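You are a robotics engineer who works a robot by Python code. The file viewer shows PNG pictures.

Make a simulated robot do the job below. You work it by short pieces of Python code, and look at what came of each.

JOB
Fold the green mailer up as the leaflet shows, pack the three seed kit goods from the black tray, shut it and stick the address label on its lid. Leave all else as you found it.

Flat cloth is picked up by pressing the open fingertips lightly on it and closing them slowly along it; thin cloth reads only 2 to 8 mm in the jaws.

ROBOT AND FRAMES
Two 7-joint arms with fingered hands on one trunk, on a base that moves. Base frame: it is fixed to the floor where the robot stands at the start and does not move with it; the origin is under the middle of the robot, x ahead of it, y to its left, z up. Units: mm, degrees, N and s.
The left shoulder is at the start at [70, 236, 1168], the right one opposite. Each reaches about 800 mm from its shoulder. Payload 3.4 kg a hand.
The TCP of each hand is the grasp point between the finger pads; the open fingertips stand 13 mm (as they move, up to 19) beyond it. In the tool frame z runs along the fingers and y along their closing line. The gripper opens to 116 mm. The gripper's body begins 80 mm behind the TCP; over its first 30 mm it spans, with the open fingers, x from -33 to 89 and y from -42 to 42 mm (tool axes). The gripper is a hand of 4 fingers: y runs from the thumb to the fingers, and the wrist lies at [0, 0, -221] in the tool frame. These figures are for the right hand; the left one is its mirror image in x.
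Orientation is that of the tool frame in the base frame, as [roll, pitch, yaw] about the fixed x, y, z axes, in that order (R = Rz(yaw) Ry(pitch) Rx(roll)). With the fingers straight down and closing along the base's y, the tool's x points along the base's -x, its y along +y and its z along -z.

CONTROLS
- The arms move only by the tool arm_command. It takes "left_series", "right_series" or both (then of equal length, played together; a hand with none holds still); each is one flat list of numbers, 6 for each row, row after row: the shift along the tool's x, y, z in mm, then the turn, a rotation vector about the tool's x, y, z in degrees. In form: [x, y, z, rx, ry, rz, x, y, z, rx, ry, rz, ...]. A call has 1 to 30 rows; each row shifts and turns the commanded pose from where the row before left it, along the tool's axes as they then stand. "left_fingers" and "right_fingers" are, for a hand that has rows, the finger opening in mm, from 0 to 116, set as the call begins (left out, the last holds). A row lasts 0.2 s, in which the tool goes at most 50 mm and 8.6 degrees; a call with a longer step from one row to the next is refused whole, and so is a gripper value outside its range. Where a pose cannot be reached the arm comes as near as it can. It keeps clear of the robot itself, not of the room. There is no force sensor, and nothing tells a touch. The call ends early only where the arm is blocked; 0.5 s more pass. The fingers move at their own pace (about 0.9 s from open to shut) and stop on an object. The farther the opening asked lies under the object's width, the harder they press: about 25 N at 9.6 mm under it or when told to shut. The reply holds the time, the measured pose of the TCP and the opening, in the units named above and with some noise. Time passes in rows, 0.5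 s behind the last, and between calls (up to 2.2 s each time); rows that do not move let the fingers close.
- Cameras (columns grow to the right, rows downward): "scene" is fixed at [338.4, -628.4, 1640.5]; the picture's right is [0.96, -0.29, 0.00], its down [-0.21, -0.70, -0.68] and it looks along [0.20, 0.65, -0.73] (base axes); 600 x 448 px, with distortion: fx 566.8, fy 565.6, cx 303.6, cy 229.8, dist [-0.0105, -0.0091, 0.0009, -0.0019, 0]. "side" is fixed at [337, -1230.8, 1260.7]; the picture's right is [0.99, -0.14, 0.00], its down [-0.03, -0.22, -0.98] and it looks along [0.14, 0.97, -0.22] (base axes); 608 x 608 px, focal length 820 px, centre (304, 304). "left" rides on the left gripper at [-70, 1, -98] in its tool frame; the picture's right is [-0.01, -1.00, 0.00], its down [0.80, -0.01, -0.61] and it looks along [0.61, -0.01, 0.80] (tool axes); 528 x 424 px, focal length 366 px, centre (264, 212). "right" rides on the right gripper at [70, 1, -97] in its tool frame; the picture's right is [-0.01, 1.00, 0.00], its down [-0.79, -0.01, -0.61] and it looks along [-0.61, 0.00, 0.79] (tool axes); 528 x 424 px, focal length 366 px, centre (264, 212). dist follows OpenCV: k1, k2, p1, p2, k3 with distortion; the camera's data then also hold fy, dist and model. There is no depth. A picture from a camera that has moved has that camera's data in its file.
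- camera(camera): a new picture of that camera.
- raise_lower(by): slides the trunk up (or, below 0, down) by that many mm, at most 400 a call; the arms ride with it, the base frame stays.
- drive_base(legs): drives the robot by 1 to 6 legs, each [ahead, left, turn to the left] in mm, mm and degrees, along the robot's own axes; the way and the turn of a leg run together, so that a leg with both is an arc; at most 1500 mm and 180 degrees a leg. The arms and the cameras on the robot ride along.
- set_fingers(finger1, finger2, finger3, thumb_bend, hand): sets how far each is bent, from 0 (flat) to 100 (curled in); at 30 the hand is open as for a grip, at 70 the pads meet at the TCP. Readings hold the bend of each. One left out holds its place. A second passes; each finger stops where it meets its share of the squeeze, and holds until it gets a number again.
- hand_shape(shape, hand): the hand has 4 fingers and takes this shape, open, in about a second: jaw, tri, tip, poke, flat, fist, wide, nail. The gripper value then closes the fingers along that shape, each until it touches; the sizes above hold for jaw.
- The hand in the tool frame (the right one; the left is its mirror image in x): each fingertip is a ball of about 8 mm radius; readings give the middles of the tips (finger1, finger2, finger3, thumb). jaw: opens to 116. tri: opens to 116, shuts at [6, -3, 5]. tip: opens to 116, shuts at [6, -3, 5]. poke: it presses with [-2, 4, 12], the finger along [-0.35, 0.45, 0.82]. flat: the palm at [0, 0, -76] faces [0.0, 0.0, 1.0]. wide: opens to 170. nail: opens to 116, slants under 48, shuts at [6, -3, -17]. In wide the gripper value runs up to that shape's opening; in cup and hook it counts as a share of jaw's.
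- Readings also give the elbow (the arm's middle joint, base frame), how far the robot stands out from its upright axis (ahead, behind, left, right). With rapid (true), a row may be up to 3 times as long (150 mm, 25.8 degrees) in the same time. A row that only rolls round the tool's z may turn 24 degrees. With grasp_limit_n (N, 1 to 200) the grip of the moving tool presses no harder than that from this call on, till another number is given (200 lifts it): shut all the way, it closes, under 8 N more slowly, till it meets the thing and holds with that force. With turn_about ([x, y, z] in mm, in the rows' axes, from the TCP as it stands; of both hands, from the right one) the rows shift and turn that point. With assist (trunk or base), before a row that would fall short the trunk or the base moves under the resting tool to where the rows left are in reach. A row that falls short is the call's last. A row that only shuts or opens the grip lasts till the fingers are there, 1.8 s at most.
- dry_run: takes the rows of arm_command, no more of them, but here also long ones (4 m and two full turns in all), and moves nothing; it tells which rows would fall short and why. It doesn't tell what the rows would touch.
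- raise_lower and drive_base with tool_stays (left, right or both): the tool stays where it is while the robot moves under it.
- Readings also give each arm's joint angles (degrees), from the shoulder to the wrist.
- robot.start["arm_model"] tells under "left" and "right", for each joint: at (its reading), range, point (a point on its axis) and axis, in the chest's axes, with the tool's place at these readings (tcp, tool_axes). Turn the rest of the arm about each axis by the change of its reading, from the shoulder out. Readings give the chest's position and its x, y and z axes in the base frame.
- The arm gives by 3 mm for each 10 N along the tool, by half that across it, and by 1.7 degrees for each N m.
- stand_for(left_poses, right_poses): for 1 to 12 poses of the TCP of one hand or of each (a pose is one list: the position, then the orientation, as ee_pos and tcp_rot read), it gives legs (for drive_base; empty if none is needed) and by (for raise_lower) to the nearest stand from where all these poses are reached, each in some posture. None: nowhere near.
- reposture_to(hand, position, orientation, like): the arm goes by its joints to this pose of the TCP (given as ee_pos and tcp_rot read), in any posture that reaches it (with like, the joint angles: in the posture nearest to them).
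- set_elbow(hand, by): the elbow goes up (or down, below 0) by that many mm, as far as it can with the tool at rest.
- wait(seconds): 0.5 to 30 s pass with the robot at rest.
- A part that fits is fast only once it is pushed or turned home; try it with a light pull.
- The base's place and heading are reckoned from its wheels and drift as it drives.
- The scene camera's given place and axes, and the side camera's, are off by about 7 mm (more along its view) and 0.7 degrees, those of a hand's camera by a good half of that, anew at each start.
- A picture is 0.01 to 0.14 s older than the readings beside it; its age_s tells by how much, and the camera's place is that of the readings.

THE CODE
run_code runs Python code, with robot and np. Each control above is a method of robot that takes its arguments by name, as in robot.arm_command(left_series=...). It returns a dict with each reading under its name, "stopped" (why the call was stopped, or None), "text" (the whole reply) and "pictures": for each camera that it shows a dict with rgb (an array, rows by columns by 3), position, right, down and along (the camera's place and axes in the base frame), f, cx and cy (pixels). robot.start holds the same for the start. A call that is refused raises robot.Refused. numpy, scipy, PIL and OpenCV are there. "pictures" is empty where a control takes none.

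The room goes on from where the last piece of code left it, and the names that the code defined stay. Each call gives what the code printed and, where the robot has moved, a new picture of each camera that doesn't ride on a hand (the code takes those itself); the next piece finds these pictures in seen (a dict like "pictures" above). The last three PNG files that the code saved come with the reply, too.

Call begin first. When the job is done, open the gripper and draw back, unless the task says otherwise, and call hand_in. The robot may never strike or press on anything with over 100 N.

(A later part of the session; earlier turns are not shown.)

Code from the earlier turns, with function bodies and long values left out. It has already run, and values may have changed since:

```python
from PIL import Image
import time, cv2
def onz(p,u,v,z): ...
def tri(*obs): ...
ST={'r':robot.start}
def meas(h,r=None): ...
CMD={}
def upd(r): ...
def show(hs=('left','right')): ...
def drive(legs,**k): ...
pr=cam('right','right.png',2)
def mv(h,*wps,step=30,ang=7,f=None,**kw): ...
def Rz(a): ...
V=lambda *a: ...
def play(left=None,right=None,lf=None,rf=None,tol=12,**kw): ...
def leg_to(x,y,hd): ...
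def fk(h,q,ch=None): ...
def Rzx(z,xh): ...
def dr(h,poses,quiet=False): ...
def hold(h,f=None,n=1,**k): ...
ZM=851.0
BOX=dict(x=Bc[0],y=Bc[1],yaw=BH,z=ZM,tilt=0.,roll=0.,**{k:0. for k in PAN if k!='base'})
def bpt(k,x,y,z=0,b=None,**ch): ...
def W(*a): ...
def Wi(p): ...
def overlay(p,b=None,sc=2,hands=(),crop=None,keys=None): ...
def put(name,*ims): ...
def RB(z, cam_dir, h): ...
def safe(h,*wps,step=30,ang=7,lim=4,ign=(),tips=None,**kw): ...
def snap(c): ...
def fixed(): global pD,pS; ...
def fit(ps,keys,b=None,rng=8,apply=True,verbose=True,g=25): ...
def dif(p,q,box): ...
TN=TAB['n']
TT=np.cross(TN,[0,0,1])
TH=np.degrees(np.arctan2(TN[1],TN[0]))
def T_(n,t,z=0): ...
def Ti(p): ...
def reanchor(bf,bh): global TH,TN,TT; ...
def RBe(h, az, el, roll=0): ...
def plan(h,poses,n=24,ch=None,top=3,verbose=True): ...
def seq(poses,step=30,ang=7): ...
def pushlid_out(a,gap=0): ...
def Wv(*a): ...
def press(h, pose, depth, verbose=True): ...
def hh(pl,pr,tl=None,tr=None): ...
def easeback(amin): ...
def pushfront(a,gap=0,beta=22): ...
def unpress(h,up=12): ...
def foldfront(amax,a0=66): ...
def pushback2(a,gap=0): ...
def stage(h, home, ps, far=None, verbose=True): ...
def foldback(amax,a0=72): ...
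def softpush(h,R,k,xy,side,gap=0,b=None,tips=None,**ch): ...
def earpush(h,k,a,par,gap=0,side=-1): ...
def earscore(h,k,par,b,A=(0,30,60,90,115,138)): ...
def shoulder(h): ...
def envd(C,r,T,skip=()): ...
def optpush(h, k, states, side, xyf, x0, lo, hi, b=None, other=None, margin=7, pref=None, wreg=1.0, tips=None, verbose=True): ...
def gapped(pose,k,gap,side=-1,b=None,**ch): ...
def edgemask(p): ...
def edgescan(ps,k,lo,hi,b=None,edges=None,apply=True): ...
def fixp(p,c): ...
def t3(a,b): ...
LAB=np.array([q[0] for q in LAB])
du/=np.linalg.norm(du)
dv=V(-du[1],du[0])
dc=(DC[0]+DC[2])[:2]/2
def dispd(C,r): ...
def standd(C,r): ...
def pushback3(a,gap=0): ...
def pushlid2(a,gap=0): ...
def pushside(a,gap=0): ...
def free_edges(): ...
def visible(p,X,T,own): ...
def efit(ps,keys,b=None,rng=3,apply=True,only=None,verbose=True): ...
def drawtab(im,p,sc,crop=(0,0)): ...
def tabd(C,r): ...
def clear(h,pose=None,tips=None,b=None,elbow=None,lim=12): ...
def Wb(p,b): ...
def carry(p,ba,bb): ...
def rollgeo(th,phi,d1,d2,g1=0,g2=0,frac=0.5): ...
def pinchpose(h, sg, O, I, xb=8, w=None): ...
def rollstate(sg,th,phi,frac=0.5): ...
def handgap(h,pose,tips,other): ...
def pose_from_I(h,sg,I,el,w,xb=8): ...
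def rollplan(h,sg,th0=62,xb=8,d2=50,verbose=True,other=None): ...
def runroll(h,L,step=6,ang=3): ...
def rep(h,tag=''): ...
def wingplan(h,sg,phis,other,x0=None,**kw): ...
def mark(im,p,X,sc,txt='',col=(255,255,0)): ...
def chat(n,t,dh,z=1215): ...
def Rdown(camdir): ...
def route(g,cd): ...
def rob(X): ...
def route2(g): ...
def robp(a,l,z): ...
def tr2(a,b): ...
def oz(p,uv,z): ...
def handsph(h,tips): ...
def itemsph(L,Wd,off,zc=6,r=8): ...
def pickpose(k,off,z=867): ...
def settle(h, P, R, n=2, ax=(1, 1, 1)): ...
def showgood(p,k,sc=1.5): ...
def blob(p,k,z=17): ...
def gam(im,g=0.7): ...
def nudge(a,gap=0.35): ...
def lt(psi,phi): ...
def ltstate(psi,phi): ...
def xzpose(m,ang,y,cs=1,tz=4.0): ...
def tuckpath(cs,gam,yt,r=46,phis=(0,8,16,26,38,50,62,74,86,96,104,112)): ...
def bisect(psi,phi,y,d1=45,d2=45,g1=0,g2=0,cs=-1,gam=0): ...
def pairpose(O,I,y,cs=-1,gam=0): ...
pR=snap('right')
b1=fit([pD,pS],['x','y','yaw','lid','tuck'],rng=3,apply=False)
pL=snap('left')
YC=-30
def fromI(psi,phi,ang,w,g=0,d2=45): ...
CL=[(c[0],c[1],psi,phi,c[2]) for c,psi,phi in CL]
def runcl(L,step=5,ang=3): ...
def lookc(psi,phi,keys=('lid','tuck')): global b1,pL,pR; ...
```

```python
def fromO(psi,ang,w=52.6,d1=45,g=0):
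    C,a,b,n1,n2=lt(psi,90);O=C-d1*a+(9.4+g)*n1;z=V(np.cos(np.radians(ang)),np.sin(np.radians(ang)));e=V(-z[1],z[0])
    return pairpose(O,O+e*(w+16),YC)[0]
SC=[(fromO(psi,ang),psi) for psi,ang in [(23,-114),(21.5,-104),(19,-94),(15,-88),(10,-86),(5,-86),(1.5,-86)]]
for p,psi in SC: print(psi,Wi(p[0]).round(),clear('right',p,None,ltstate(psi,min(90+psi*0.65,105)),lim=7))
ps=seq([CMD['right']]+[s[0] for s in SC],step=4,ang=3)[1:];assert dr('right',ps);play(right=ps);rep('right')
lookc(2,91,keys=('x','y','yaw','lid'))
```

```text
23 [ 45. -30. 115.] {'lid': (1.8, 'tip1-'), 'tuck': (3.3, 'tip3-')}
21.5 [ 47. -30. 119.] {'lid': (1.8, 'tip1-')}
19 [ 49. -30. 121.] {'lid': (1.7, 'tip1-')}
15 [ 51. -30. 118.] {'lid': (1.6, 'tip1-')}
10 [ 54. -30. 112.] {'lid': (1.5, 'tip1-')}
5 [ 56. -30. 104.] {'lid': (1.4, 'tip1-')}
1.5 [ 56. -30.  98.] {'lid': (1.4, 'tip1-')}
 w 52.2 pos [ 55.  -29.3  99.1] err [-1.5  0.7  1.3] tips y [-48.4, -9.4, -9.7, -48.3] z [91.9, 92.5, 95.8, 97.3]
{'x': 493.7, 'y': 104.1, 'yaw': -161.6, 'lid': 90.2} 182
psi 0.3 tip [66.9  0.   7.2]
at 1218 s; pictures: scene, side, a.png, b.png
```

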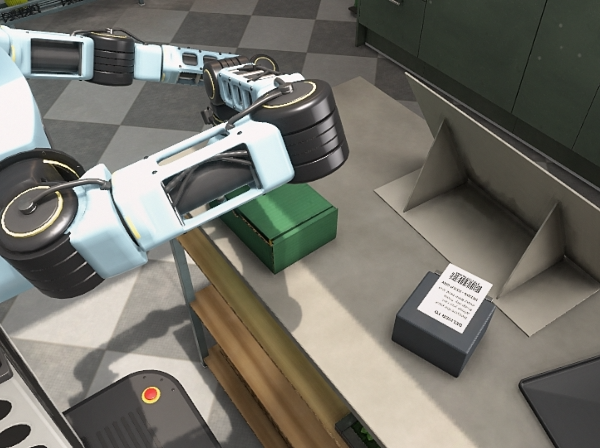

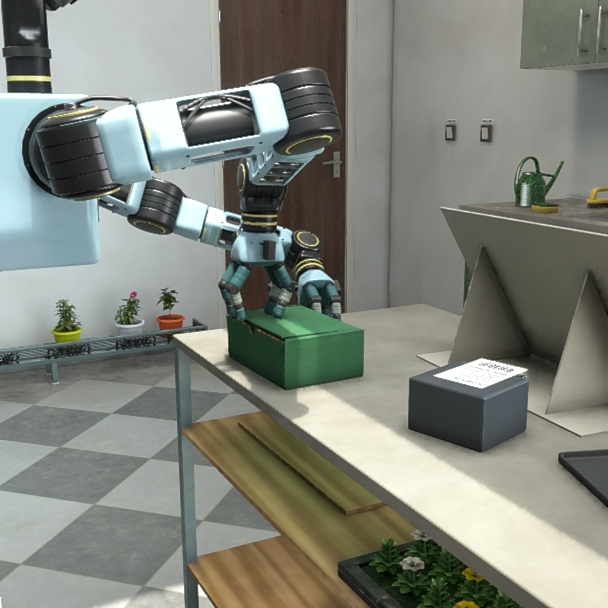

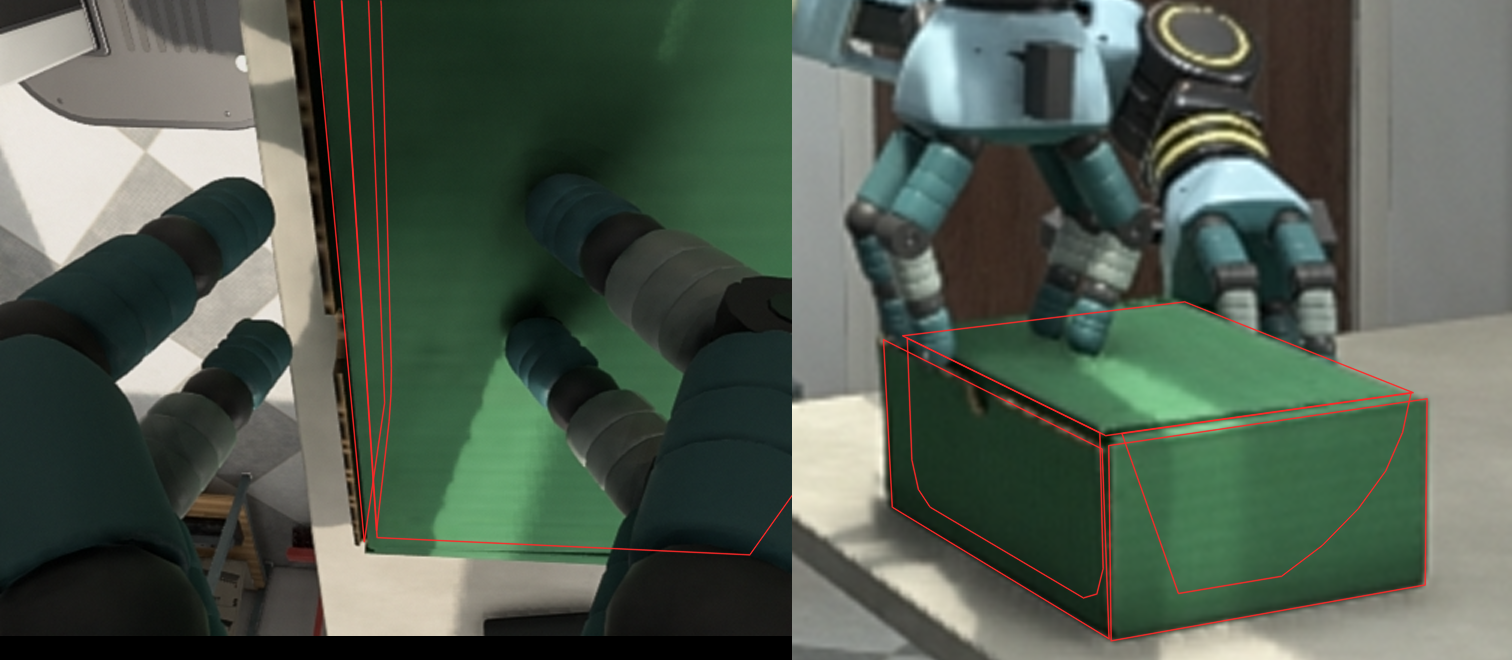

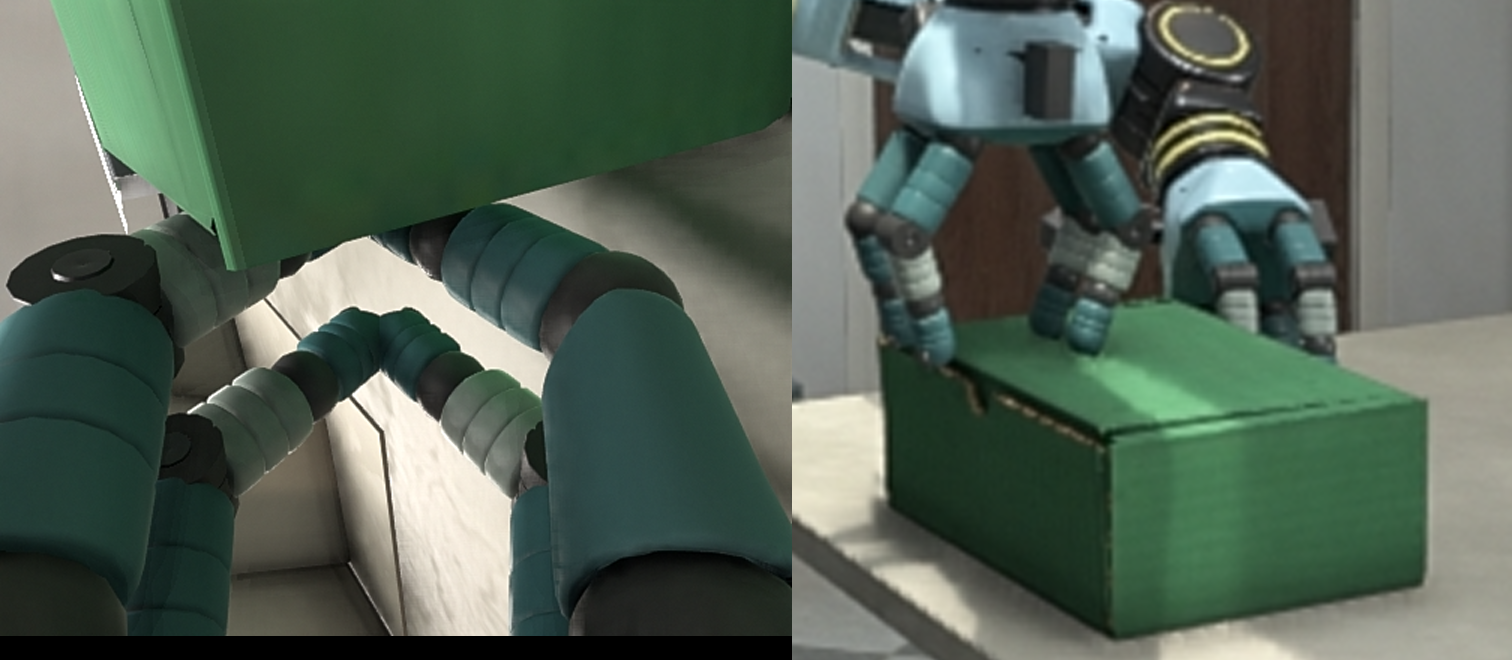

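```python
for i in range(4):
    mv('right',(CMD['right'][0]-V(0,0,2.5),None),step=1.5);rep('right')
    if (meas('right')[0]-CMD['right'][0])[2]>5: break
fixed();a=overlay(pD,False,4,crop=(205,270,385,395))
r=upd(robot.wait(seconds=1.5))
mv('right',(CMD['right'][0]+V(0,0,14),None),step=3);mv('right',(CMD['right'][0]+V(0,0,50),None),step=15)
r=upd(robot.wait(seconds=2))
fixed();b1=fit([pD,pS],['x','y','yaw','lid'],b=ltstate(1,90),rng=2,apply=False);pR=snap('right')
put('a.png',a,overlay(pD,False,4,crop=(205,270,385,395)));put('b.png',overlay(pR,False,1.5),overlay(pS,False,4,crop=(190,150,360,290)))
```

```text
w 52.4 pos [ 55.4 -30.4  94.9] err [-1.  -0.4 -0.4] tips y [-49.2, -12.2, -10.8, -49.4] z [88.7, 89.3, 91.6, 93.1]
 w 52.4 pos [ 54.7 -30.4  94.5] err [-1.7 -0.4  1.7] tips y [-49.8, -11.2, -10.8, -49.4] z [87.2, 87.5, 91.2, 92.7]
 w 52.2 pos [ 54.3 -29.4  92.2] err [-2.1  0.6  1.9] tips y [-48.8, -10.4, -9.8, -48.4] z [85.7, 85.7, 88.6, 90.3]
 w 51.9 pos [ 54.  -29.4  91.9] err [-2.4  0.6  4.1] tips y [-48.2, -9.3, -9.8, -48.4] z [86.3, 85.8, 87.9, 89.6]
{'x': 493.9, 'y': 105.0, 'yaw': -162.0, 'lid': 89.9} 291
at 1229 s; pictures: scene, side, a.png, b.png
```

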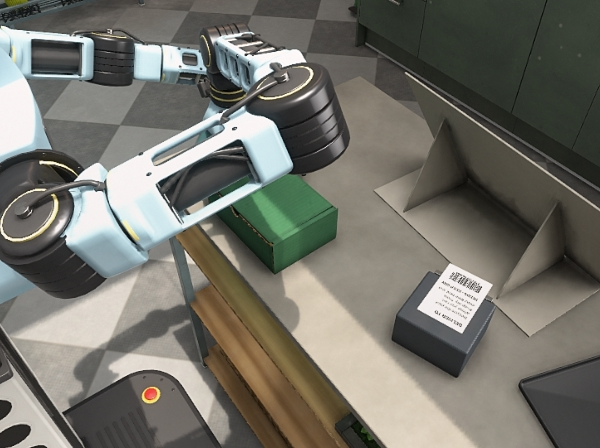

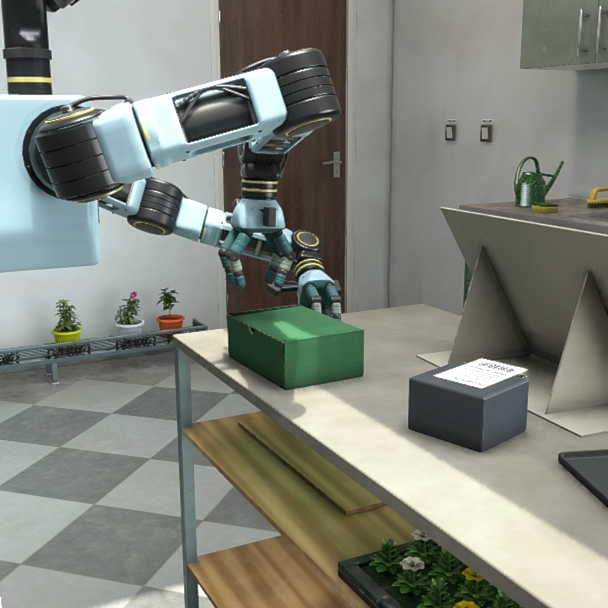

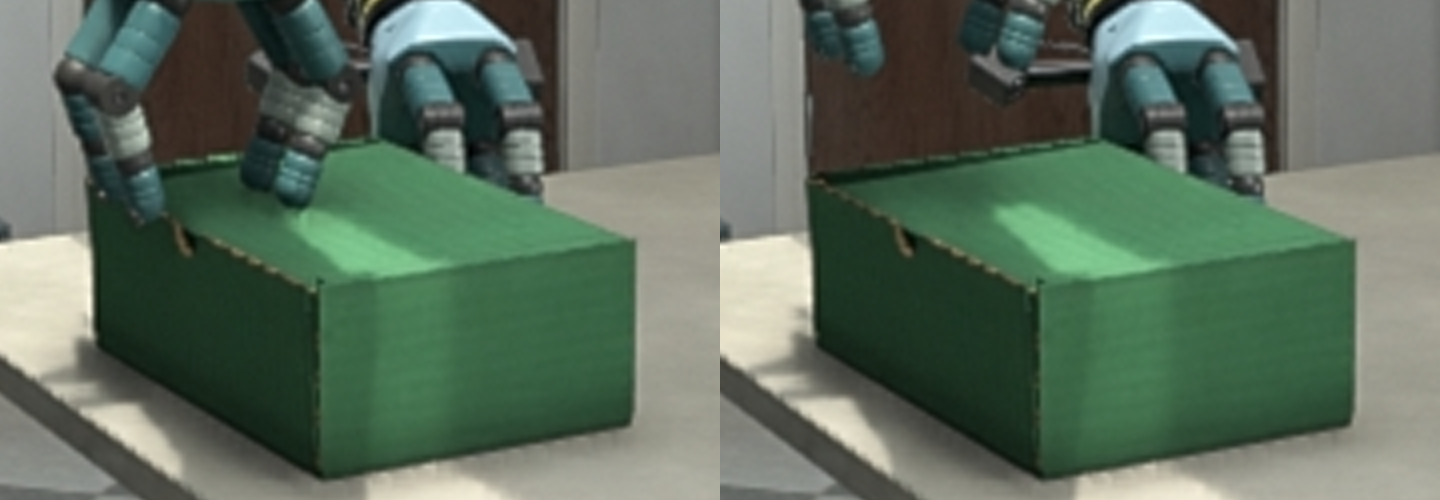

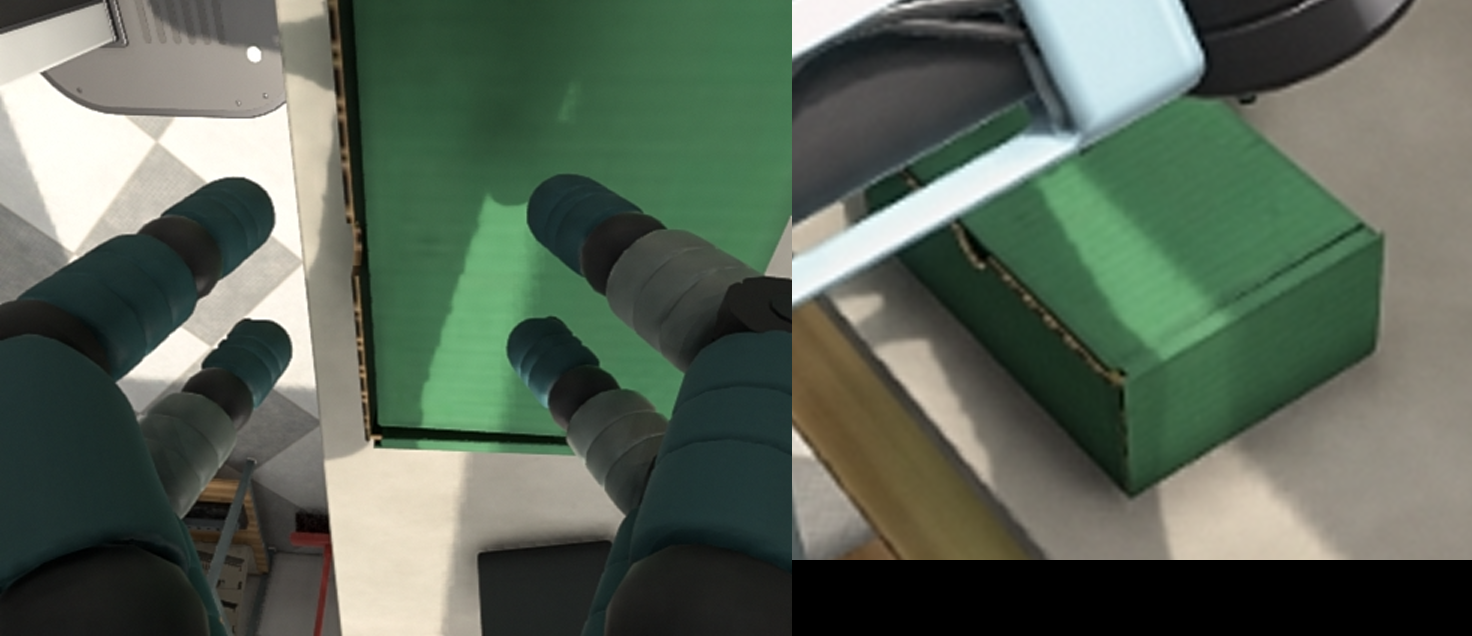

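```python
BOX.update(x=492.8,y=104.6,yaw=-161.9,lid=91.8,tuck=89)
P,R=CMD['left'];mv('left',(P+Wv(-8,-8,0),R),step=5)
safe('left',(P+Wv(-8,-120,20),R),(W(-60,-215,110),R),(W(40,-240,160),RBe('left',90,-40,90)),lim=3,step=20)
import glob;print(sorted(glob.glob('*.png')))
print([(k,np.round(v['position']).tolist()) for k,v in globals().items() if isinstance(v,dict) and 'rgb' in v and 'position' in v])
print(LAB,dc,du,dv)
```

```text
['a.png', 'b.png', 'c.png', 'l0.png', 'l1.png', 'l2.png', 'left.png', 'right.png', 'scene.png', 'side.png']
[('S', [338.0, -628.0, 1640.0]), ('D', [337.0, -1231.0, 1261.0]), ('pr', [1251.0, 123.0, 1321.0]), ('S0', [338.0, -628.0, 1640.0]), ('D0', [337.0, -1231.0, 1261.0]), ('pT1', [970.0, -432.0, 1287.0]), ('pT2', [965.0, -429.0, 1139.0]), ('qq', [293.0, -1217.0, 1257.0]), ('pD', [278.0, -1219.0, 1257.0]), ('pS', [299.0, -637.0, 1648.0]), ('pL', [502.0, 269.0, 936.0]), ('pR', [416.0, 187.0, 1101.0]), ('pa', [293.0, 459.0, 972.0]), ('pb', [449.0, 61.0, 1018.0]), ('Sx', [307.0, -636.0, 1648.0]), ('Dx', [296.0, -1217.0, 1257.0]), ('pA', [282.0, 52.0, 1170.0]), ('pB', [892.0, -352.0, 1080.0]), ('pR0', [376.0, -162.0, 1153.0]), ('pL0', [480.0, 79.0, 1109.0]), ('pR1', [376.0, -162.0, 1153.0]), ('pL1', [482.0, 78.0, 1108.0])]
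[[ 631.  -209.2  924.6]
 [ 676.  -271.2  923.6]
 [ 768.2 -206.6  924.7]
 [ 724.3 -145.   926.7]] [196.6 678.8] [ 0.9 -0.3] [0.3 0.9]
at 1234 s; pictures: scene, side
```

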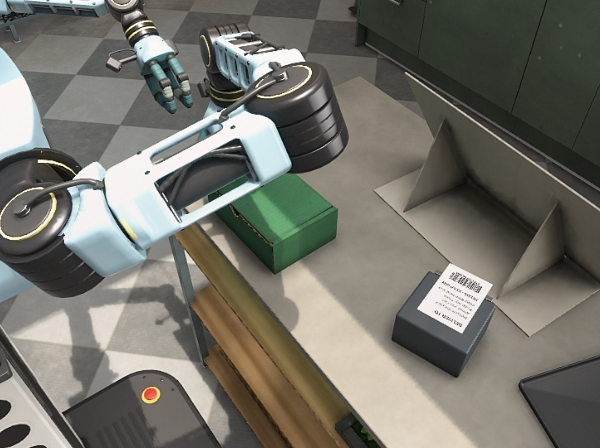

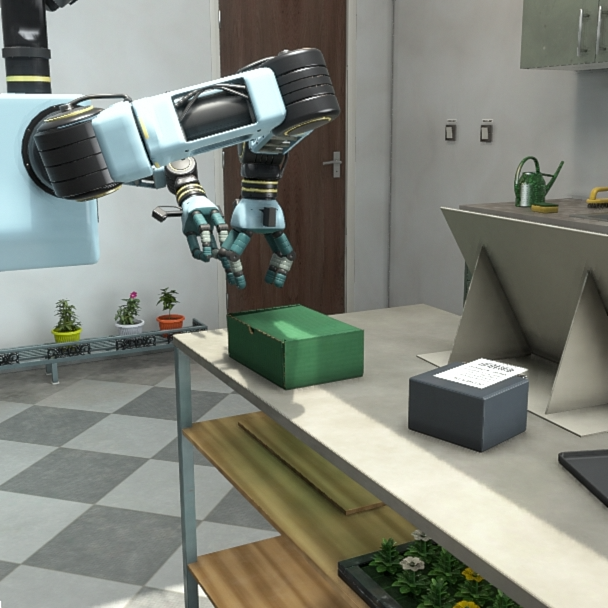

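View l2.png

```text
The path l2.png is not an absolute path, it should start with `/`. Maybe you meant /l2.png?
```

```python
import os
ims=[np.array(Image.open(f).convert('RGB')) for f in('l0.png','l1.png','l2.png')];print([i.shape for i in ims],os.getcwd())
for n,i in zip('abc',ims): put(n+'.png',i)
```

```text
[(848, 1056, 3), (848, 1056, 3), (848, 1056, 3)] /workdir/runs/start0
at 1234 s; pictures: a.png, b.png, c.png
```

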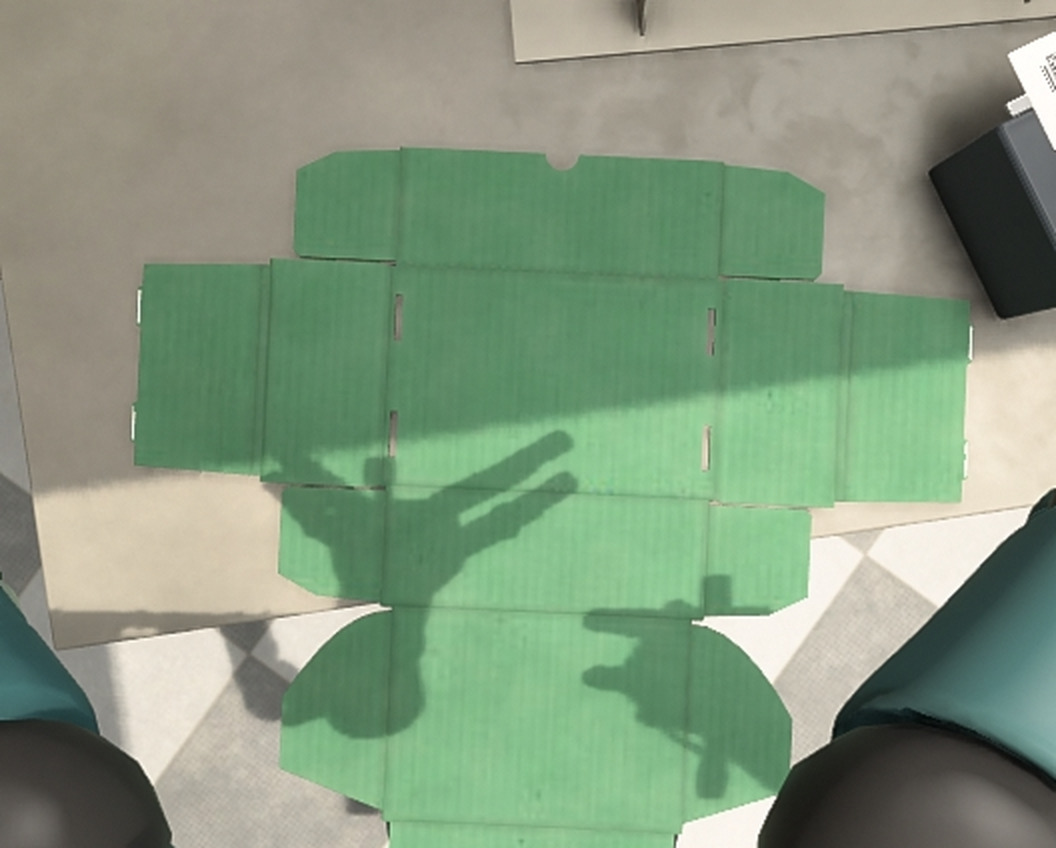

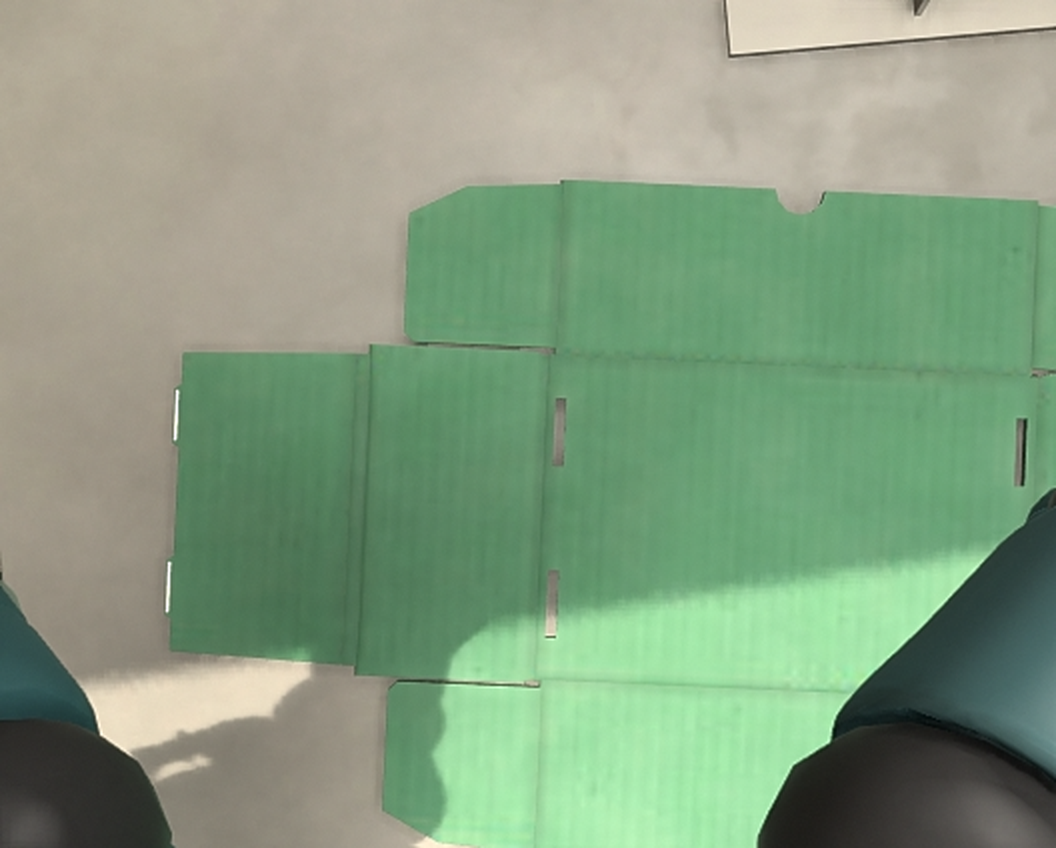

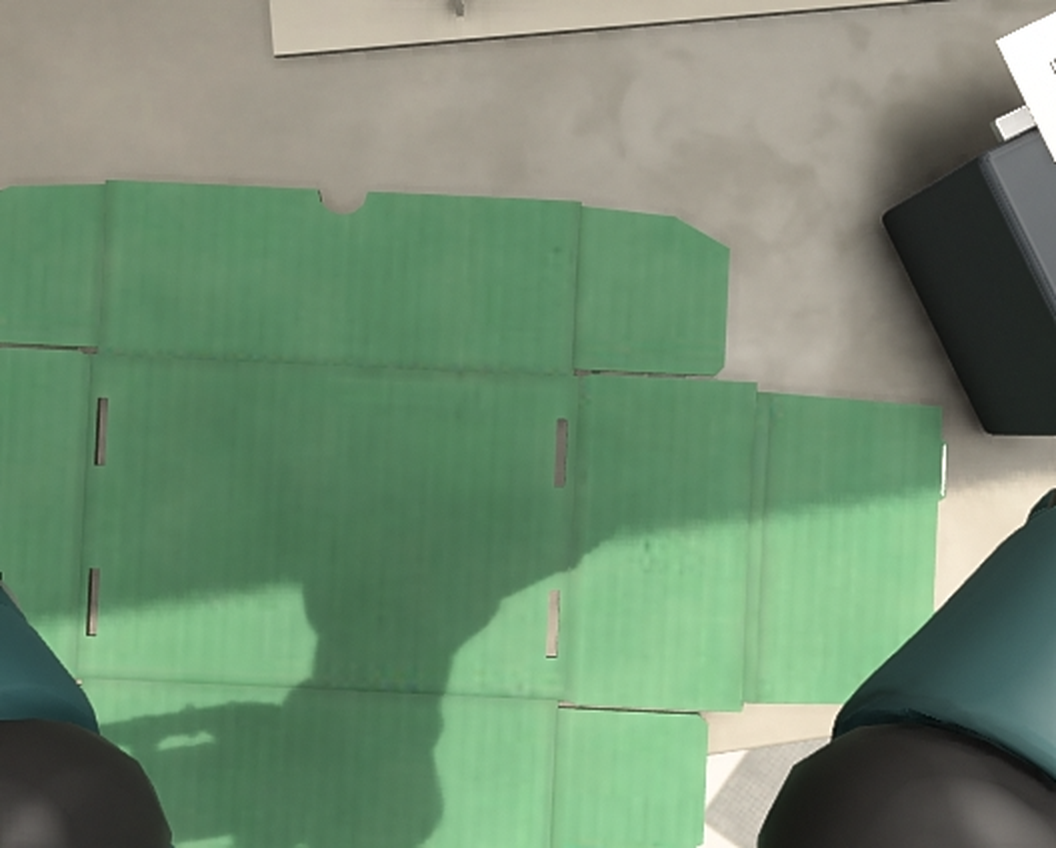

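```python
put('a.png',cv2.resize(pr['rgb'],None,fx=2.5,fy=2.5,interpolation=cv2.INTER_CUBIC))
```

```text
at 1234 s; pictures: a.png
```

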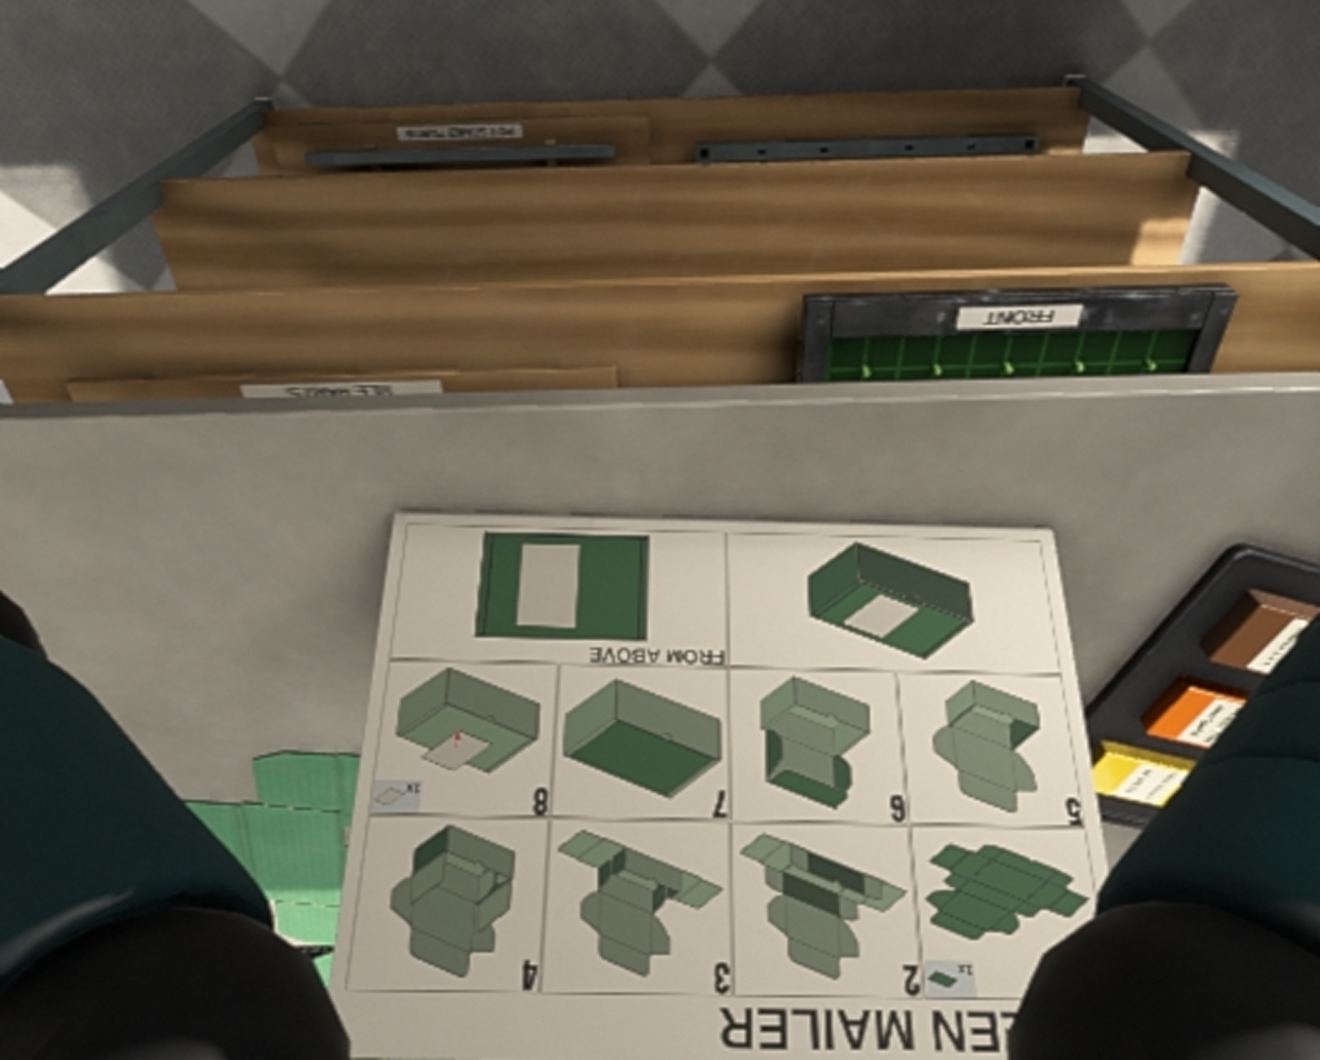

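```python
def Tv(n,t,z): return TN*n+TT*t+V(0,0,z)
LT=np.array([(158.6,650.5),(183.3,723.1),(290.5,688.6),(266.7,616.8)])
def lpose(n,t,z,az,el=0,cs=1,roll=0):
    # left hand, pointing along +t turned by az toward +n; cs=+1 camera away from the robot
    d=Tv(np.sin(np.radians(az))*np.cos(np.radians(el)),np.cos(np.radians(az))*np.cos(np.radians(el)),np.sin(np.radians(el)))
    return (T_(n,t,z),Rzx(d,-Tv(cs,0,0))@Rz(roll))
for dh,tc,z in [(-20,470,1130),(-20,470,1180),(-20,520,1130),(-28,480,1150),(-28,430,1150)]:
    ext=148*np.cos(np.radians(-dh))+113*np.sin(np.radians(-dh))+115;ch=chat(-ext-52,tc,dh,z);out=[]
    for cs in (1,-1):
        rt=seq([lpose(260,560,110,0,-3,cs),lpose(275,590,75,0,-3,cs),lpose(275,635,75,0,-3,cs),lpose(250,635,150,0,-3,cs),lpose(150,300,170,0,0,cs),lpose(150,295,125,0,0,cs,-40*cs*0)],step=30)
        o=plan('left',rt,n=8,ch=ch,verbose=False);out.append([(round(a[1]),a[2].round().tolist(),Ti(a[4][2]).round().tolist()) for a in o[:1]])
    print(dh,tc,z,round(-ext-52),Ti(fk('left',np.zeros(7),ch)[2][1]).round(),out)
show(['left','right']);print(Ti(W(0,0,0)),[Ti(W(a,b,0)).round() for a in(72,-72) for b in(109,-109)])
```

```text
-20 470 1130 -345 [-195.  272.  279.] [[(42, [70.0, 52.0, -89.0, 78.0, 4.0, 44.0, -111.0], [52.0, 187.0, 192.0])], [(37, [82.0, 51.0, -108.0, 77.0, 20.0, 47.0, 59.0], [64.0, 198.0, 223.0])]]
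-20 470 1180 -345 [-195.  272.  329.] [[(41, [63.0, 48.0, -87.0, 71.0, 5.0, 47.0, -117.0], [48.0, 209.0, 216.0])], [(35, [77.0, 46.0, -109.0, 70.0, 24.0, 51.0, 53.0], [63.0, 222.0, 247.0])]]
-20 520 1130 -345 [-195.  322.  279.] [[(33, [69.0, 59.0, -89.0, 80.0, 5.0, 49.0, -112.0], [42.0, 206.0, 199.0])], [(33, [82.0, 57.0, -108.0, 79.0, 17.0, 52.0, 61.0], [54.0, 216.0, 227.0])]]
-28 480 1150 -351 [-175.  305.  299.] [[(36, [65.0, 66.0, -89.0, 83.0, 11.0, 45.0, -119.0], [62.0, 192.0, 217.0])], [(34, [81.0, 64.0, -110.0, 82.0, 23.0, 48.0, 54.0], [76.0, 204.0, 247.0])]]
-28 430 1150 -351 [-175.  255.  299.] [[(38, [65.0, 59.0, -87.0, 81.0, 10.0, 40.0, -118.0], [72.0, 174.0, 207.0])], [(33, [82.0, 57.0, -111.0, 80.0, 28.0, 44.0, 51.0], [87.0, 189.0, 243.0])]]
left pos [ 380.6  321.8 1013.5] rot [130.2   0.1  18.1] err [0.4 1.5 2.5] ang 0.2 w 0.0 J [ 56.  83. -66. 115. 130. -60. -74.] elb [  25.  526. 1199.]
right pos [ 433.7  117.5 1004.2] rot [-176.1    0.2  108.1] err [4.  1.4 1.4] ang 0.3 w 52.2 J [ 107.   18. -108.  102.  108.  -76.   78.] elb [ 453. -175. 1295.]
[115.7 303.8   0. ] [array([ 47., 415.,   0.]), array([ 40., 197.,   0.]), array([191., 410.,   0.]), array([184., 192.,   0.])]
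at 1234 s; pictures: none, as the robot has not moved
```

```python
hold('right',116,1,grasp_limit_n=200)
safe('right',(W(80,60,215),RB(V(0,0,-1),V(1,-0.3,0),'right')),lim=15)
safe('left',(W(60,-230,220),CMD['left'][1]),lim=15)
p=T_(-385,470,0);drive([leg_to(p[0],p[1],TH)[0]]);drive([leg_to(p[0],p[1],TH-20)[1]])
p=T_(-345,470,0);drive([leg_to(p[0],p[1],TH-20)[0]])
print(Ti(V(*ST['r']['robot x, y, heading'][:2],0)).round(),Ti(meas('right')[0]).round(),Ti(meas('left')[0]).round())
Rl0=RB(V(0,0,-1),V(1,0,0),'left')
safe('left',(W(70,-10,185),Rl0),lim=15);hold('left',116,3);show(['left','right'])
pL=snap('left');pR=snap('right');fixed();put('a.png',overlay(pL,None,1.5,keys=['base','front','sideP','sideM','spP','spM','lid']),overlay(pR,False,1.5))
```

```text
base [56.6, -194.3, 16.5] [430.0, 263.0, 572.0, 456.0]
base [57.2, -195.6, -3.7] [430.0, 263.0, 574.0, 454.0]
base [99.6, -178.6, -3.6] [429.0, 263.0, 573.0, 455.0]
[-341.  466. -851.] [-27. 690. 215.] [ 85. 418. 221.]
left pos [ 425.    93.1 1036.4] rot [180.    0.1  18. ] err [1.8 0.7 0.4] ang 0.1 w 114.6 J [ 62.  92. -53. 142.  97. -95. -18.] elb [ 221.  322. 1230.]
right pos [ 463.7 -305.1 1066.3] rot [-179.9   -0.2  160.7] err [0.6 1.  0.5] ang 0.1 w 115.7 J [111.  40. -99. 121. 106. -86.   4.] elb [ 355. -592. 1302.]
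at 1249 s; pictures: scene, side, a.png
```

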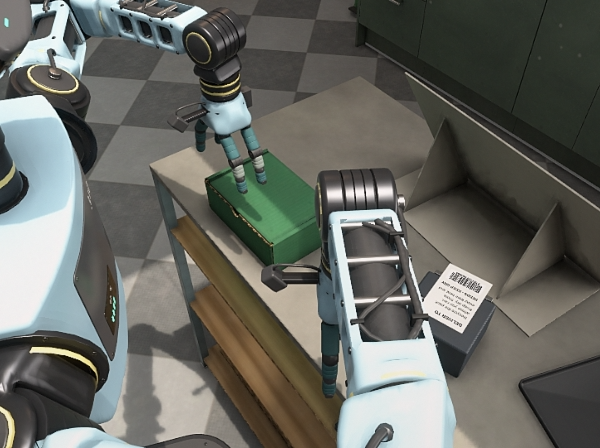

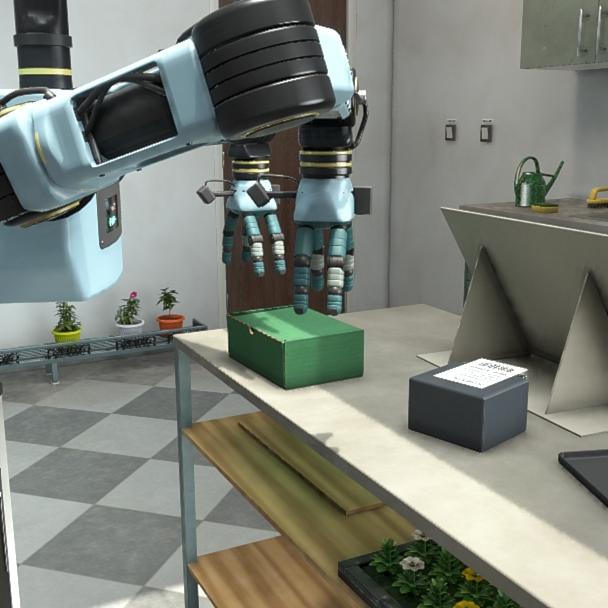

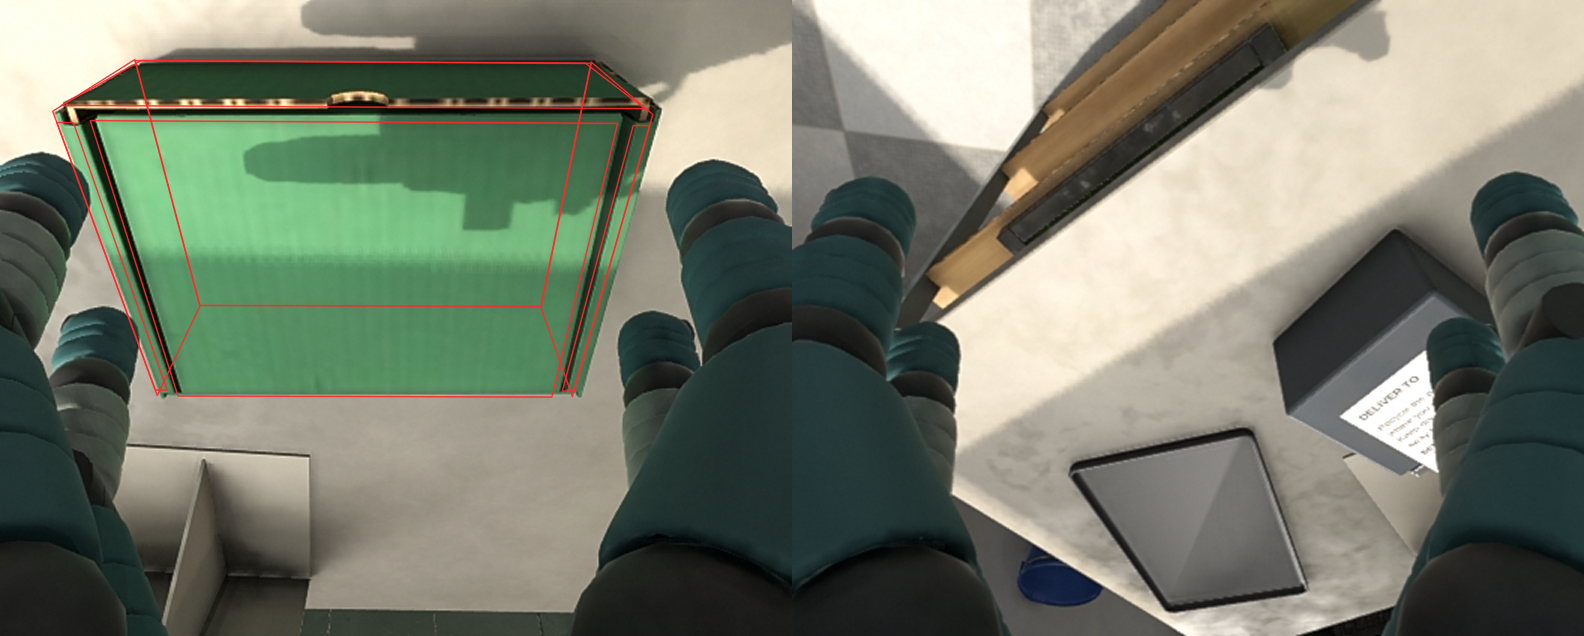

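```python
pts=[Wi(onz(pL,u/1.5-.17,v/1.5-.17,ZM+z)) for u,v,z in [(54,109,78.5),(660,110,78.5),(160,399,78.5),(584,399,78.5)]];print(np.round(pts,1))
bf=dict(BOX);m=np.mean(pts,0);c=W(m[0],m[1],0);dyaw=np.degrees(((pts[0][1]+pts[1][1])-(pts[2][1]+pts[3][1]))/2/145)*0.3-np.degrees(((pts[0][0]+pts[2][0])-(pts[1][0]+pts[3][0]))/2/218)*0.7
bh_=dict(BOX,x=float(c[0]),y=float(c[1]),yaw=BOX['yaw']+float(dyaw));reanchor(bf,bh_);BOX.update(bh_)
safe('right',(T_(-90,800,230),None),lim=15)
Ra=Rzx(V(0,0,-1),Tv(0.5,1,0))   # camera on the near-left side
safe('left',(T_(120,480,200),Ra),(T_(200,590,185),Ra),lim=15);show(['left'])
pA=snap('left')
Rb=Rzx(Tv(0,0.45,-1),Tv(-0.1,1,0))
safe('left',(T_(245,575,135),Rb),lim=12);show(['left'])
pB=snap('left');put('a.png',overlay(pA,False,2));put('b.png',overlay(pB,False,2))
```

```text
[[  72.7  106.7   78.5]
 [  73.5 -110.    78.5]
 [ -74.7  106.7   78.5]
 [ -73.9 -114.3   78.5]]
drift -0.3 2.8 0.41
left pos [ 656.5 -139.9 1034.9] rot [-179.8   -0.1  -46.9] err [ 1.5  3.  -1.1] ang 0.2 w 114.6 J [ 86.  18. -78.  70.  82. -99. -82.] elb [ 454.   87. 1213.]
left pos [ 696.3 -115.5  985.3] rot [-177.1  -23.9  -80.3] err [ 2.4  0.2 -0.7] ang 0.2 w 114.6 J [  73.   33.  -70.   76.   86.  -76. -127.] elb [ 427.  159. 1160.]
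at 1257 s; pictures: scene, side, a.png, b.png
```

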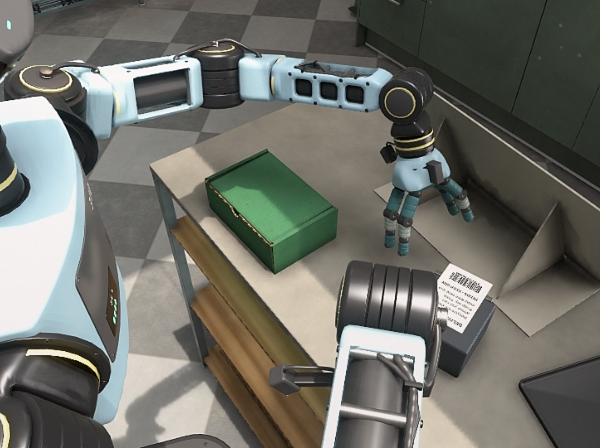

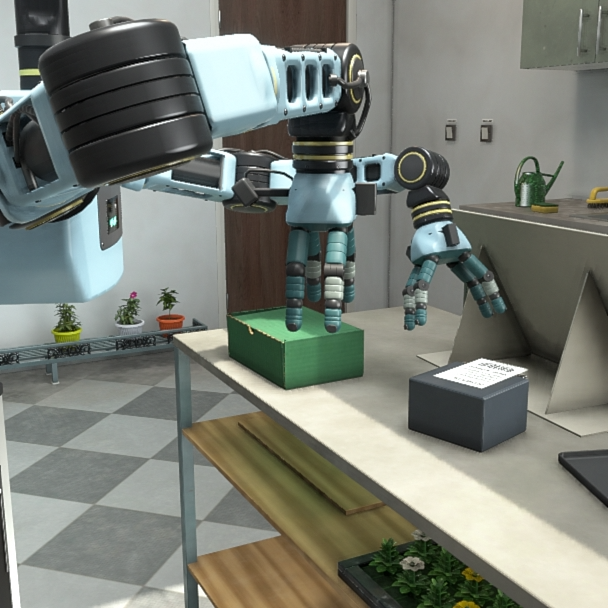

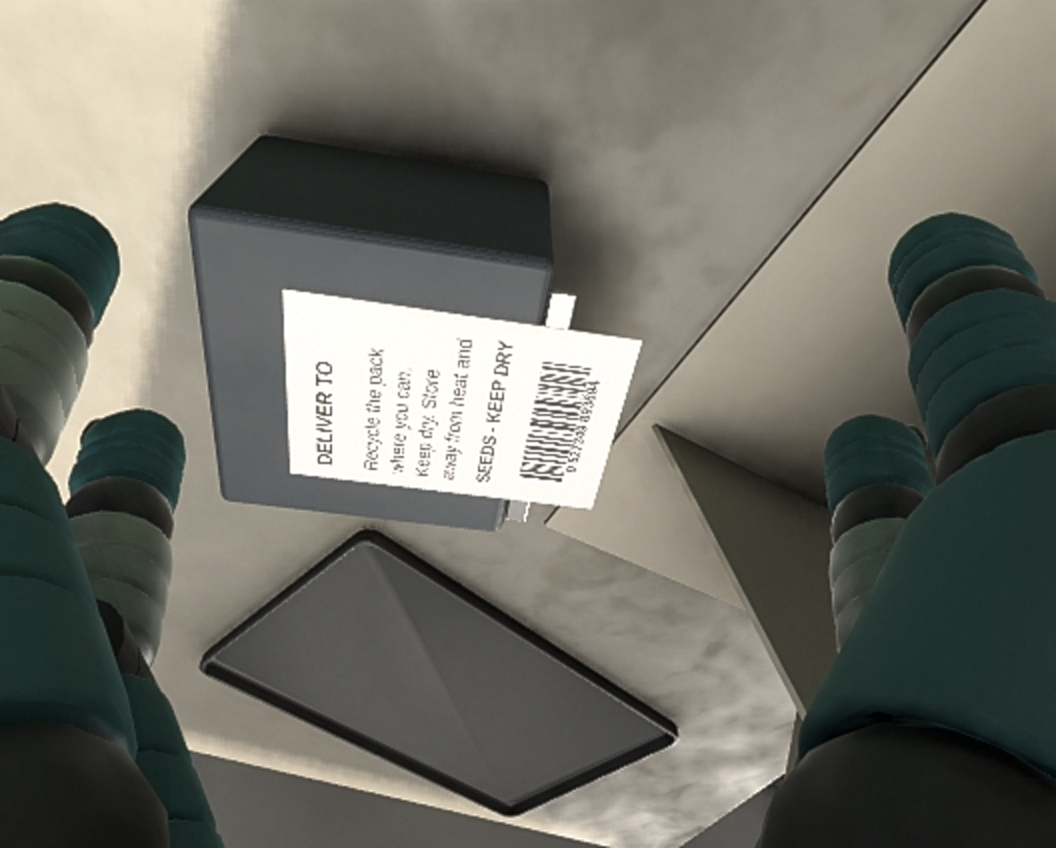

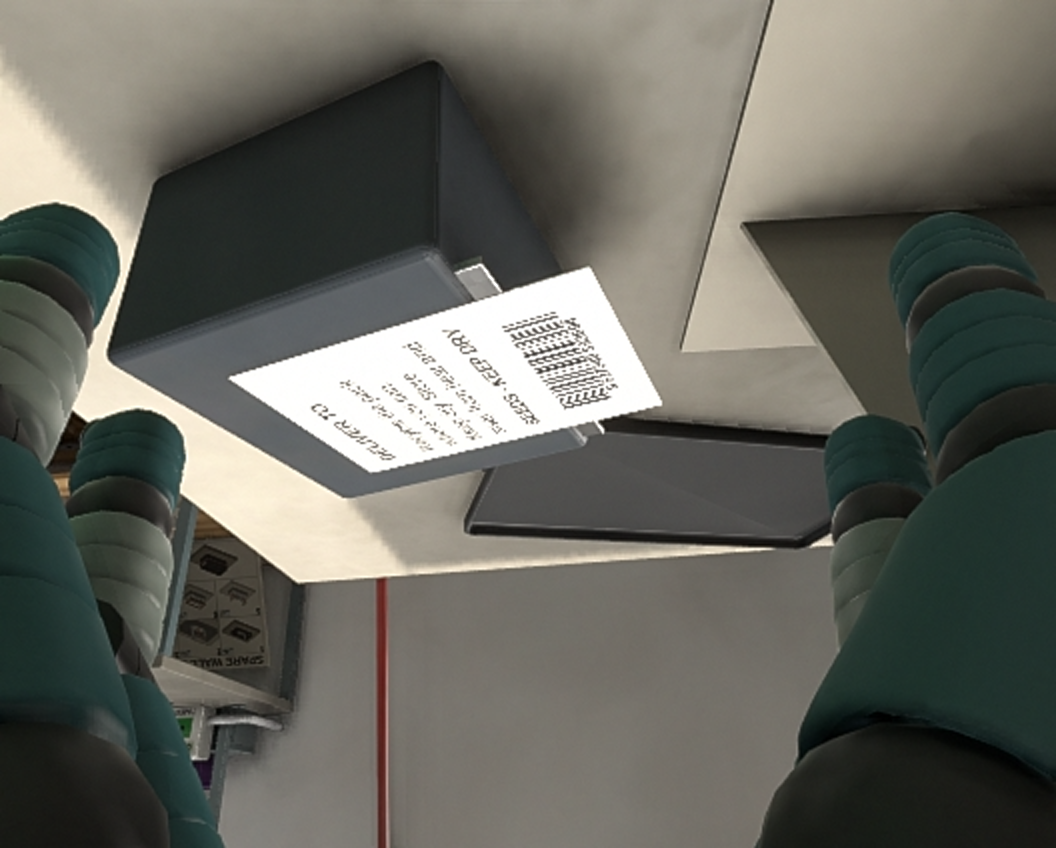

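```python
P_={'nl':((282,290),(228,377)),'nr':((290,474),(370,473)),'fr':((592,508),(662,404)),'fl':((642,340),(590,266)),
 'bar_l_far':((576,295),(484,263)),'bar_l_near':((551,294),(455,271)),'bar_r':((527,520),(604,432)),'top_fl':((552,268),(435,250)),'bot_fl':((548,184),(437,61)),'top_nl':((190,212),(109,355)),'top_nr':((224,499),(345,496)),
 'tri_foot':((653,425),(741,223)),'plate':((546,522),(681,350))}
X={}
for k,(a,b) in P_.items():
    X[k],e=tr2(a,b);print(k,Ti(X[k]).round(1),e)
lu=(X['fl']+X['fr']-X['nl']-X['nr'])/2;lv=(X['fr']+X['nr']-X['fl']-X['nl'])/2;print(np.linalg.norm(lu),np.linalg.norm(lv),lu/np.linalg.norm(lu),lv/np.linalg.norm(lv))
lu[2]=0;lu/=np.linalg.norm(lu);lv=np.cross(lu,[0,0,1]);LO=(X['fl']+X['fr'])/2
for k in X: d=X[k]-LO;print(k,round(d@lu,1),round(d@lv,1),round(X[k][2]-ZM,1))
```

```text
nl [156.6 655.7  73.4] [1.1, 1.1]
nr [179.4 727.4  74.5] [1.3, 1.3]
fr [288. 693.  74.] [1.2, 1.2]
fl [265.2 620.9  73.4] [1.1, 1.1]
bar_l_far [239.  617.1  72.2] [0.7, 0.7]
bar_l_near [231.6 620.2  71.6] [1.2, 1.2]
bar_r [268.7 710.2  73.7] [1.2, 1.2]
top_fl [228.  612.6  71. ] [1.1, 1.1]
bot_fl [227.7 610.8   2.2] [1.1, 1.1]
top_nl [125.2 645.4  69.2] [1.3, 1.3]
top_nr [160.5 755.1  70.8] [1.2, 1.2]
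tri_foot [327.1 691.7  -0.1] [1.4, 1.4]
plate [311.3 771.3   1.8] [1.0, 1.0]
113.96306158122998 75.41851638161289 [ 0.8  0.6 -0. ] [ 0.6 -0.8  0. ]
nl -114.0 -37.6 73.4
nr -114.0 37.6 74.5
fr -0.1 37.8 74.0
fl 0.1 -37.8 73.4
bar_l_far -23.8 -49.4 72.2
bar_l_near -31.7 -48.6 71.6
bar_r -23.7 48.4 73.7
top_fl -32.9 -57.0 71.0
bot_fl -32.6 -58.8 2.2
top_nl -140.8 -56.9 69.2
top_nr -140.5 58.3 70.8
tri_foot 37.5 48.5 -0.1
plate -1.6 119.5 1.8
at 1257 s; pictures: none, as the robot has not moved
```

```python
fixed()
print([Ti(onz(pS,u,v,ZM+1)).round() for u,v in [(467,181),(563,257),(404,211),(496,298),(374,190)]])
print([Ti(tri((pS,*a),(pD,*b))[0]).round() for a,b in [((444,117),(484,245)),((559,201),(587,274)),((405,72),(441,208))]])
def Lp(u,v,z): return V(LO[0],LO[1],ZM+z)+lu*u+lv*v
def Li(p): d=np.array(p)-V(LO[0],LO[1],ZM);return np.stack([d@lu,d@lv,d[...,2]],-1)
def boxd(q,lo,hi): return np.linalg.norm(np.maximum(np.maximum(np.array(lo)-q,q-np.array(hi)),0),axis=1)
def dispd(C,r):
    q=Li(C);return np.minimum(boxd(q,(-141,-58.5,0),(-32.6,58.5,72.5)),boxd(q,(-33,-49.5,66),(-23.7,49.5,73)))-r+8
put('a.png',overlay(pS,False,3,crop=(360,60,600,345)))
```

```text
[array([514., 445.,   1.]), array([503., 695.,   1.]), array([347., 434.,   1.]), array([330., 685.,   1.]), array([338., 352.,   1.])]
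[array([407., 436., 203.]), array([393., 686., 198.]), array([382., 349., 258.])]
at 1257 s; pictures: a.png
```

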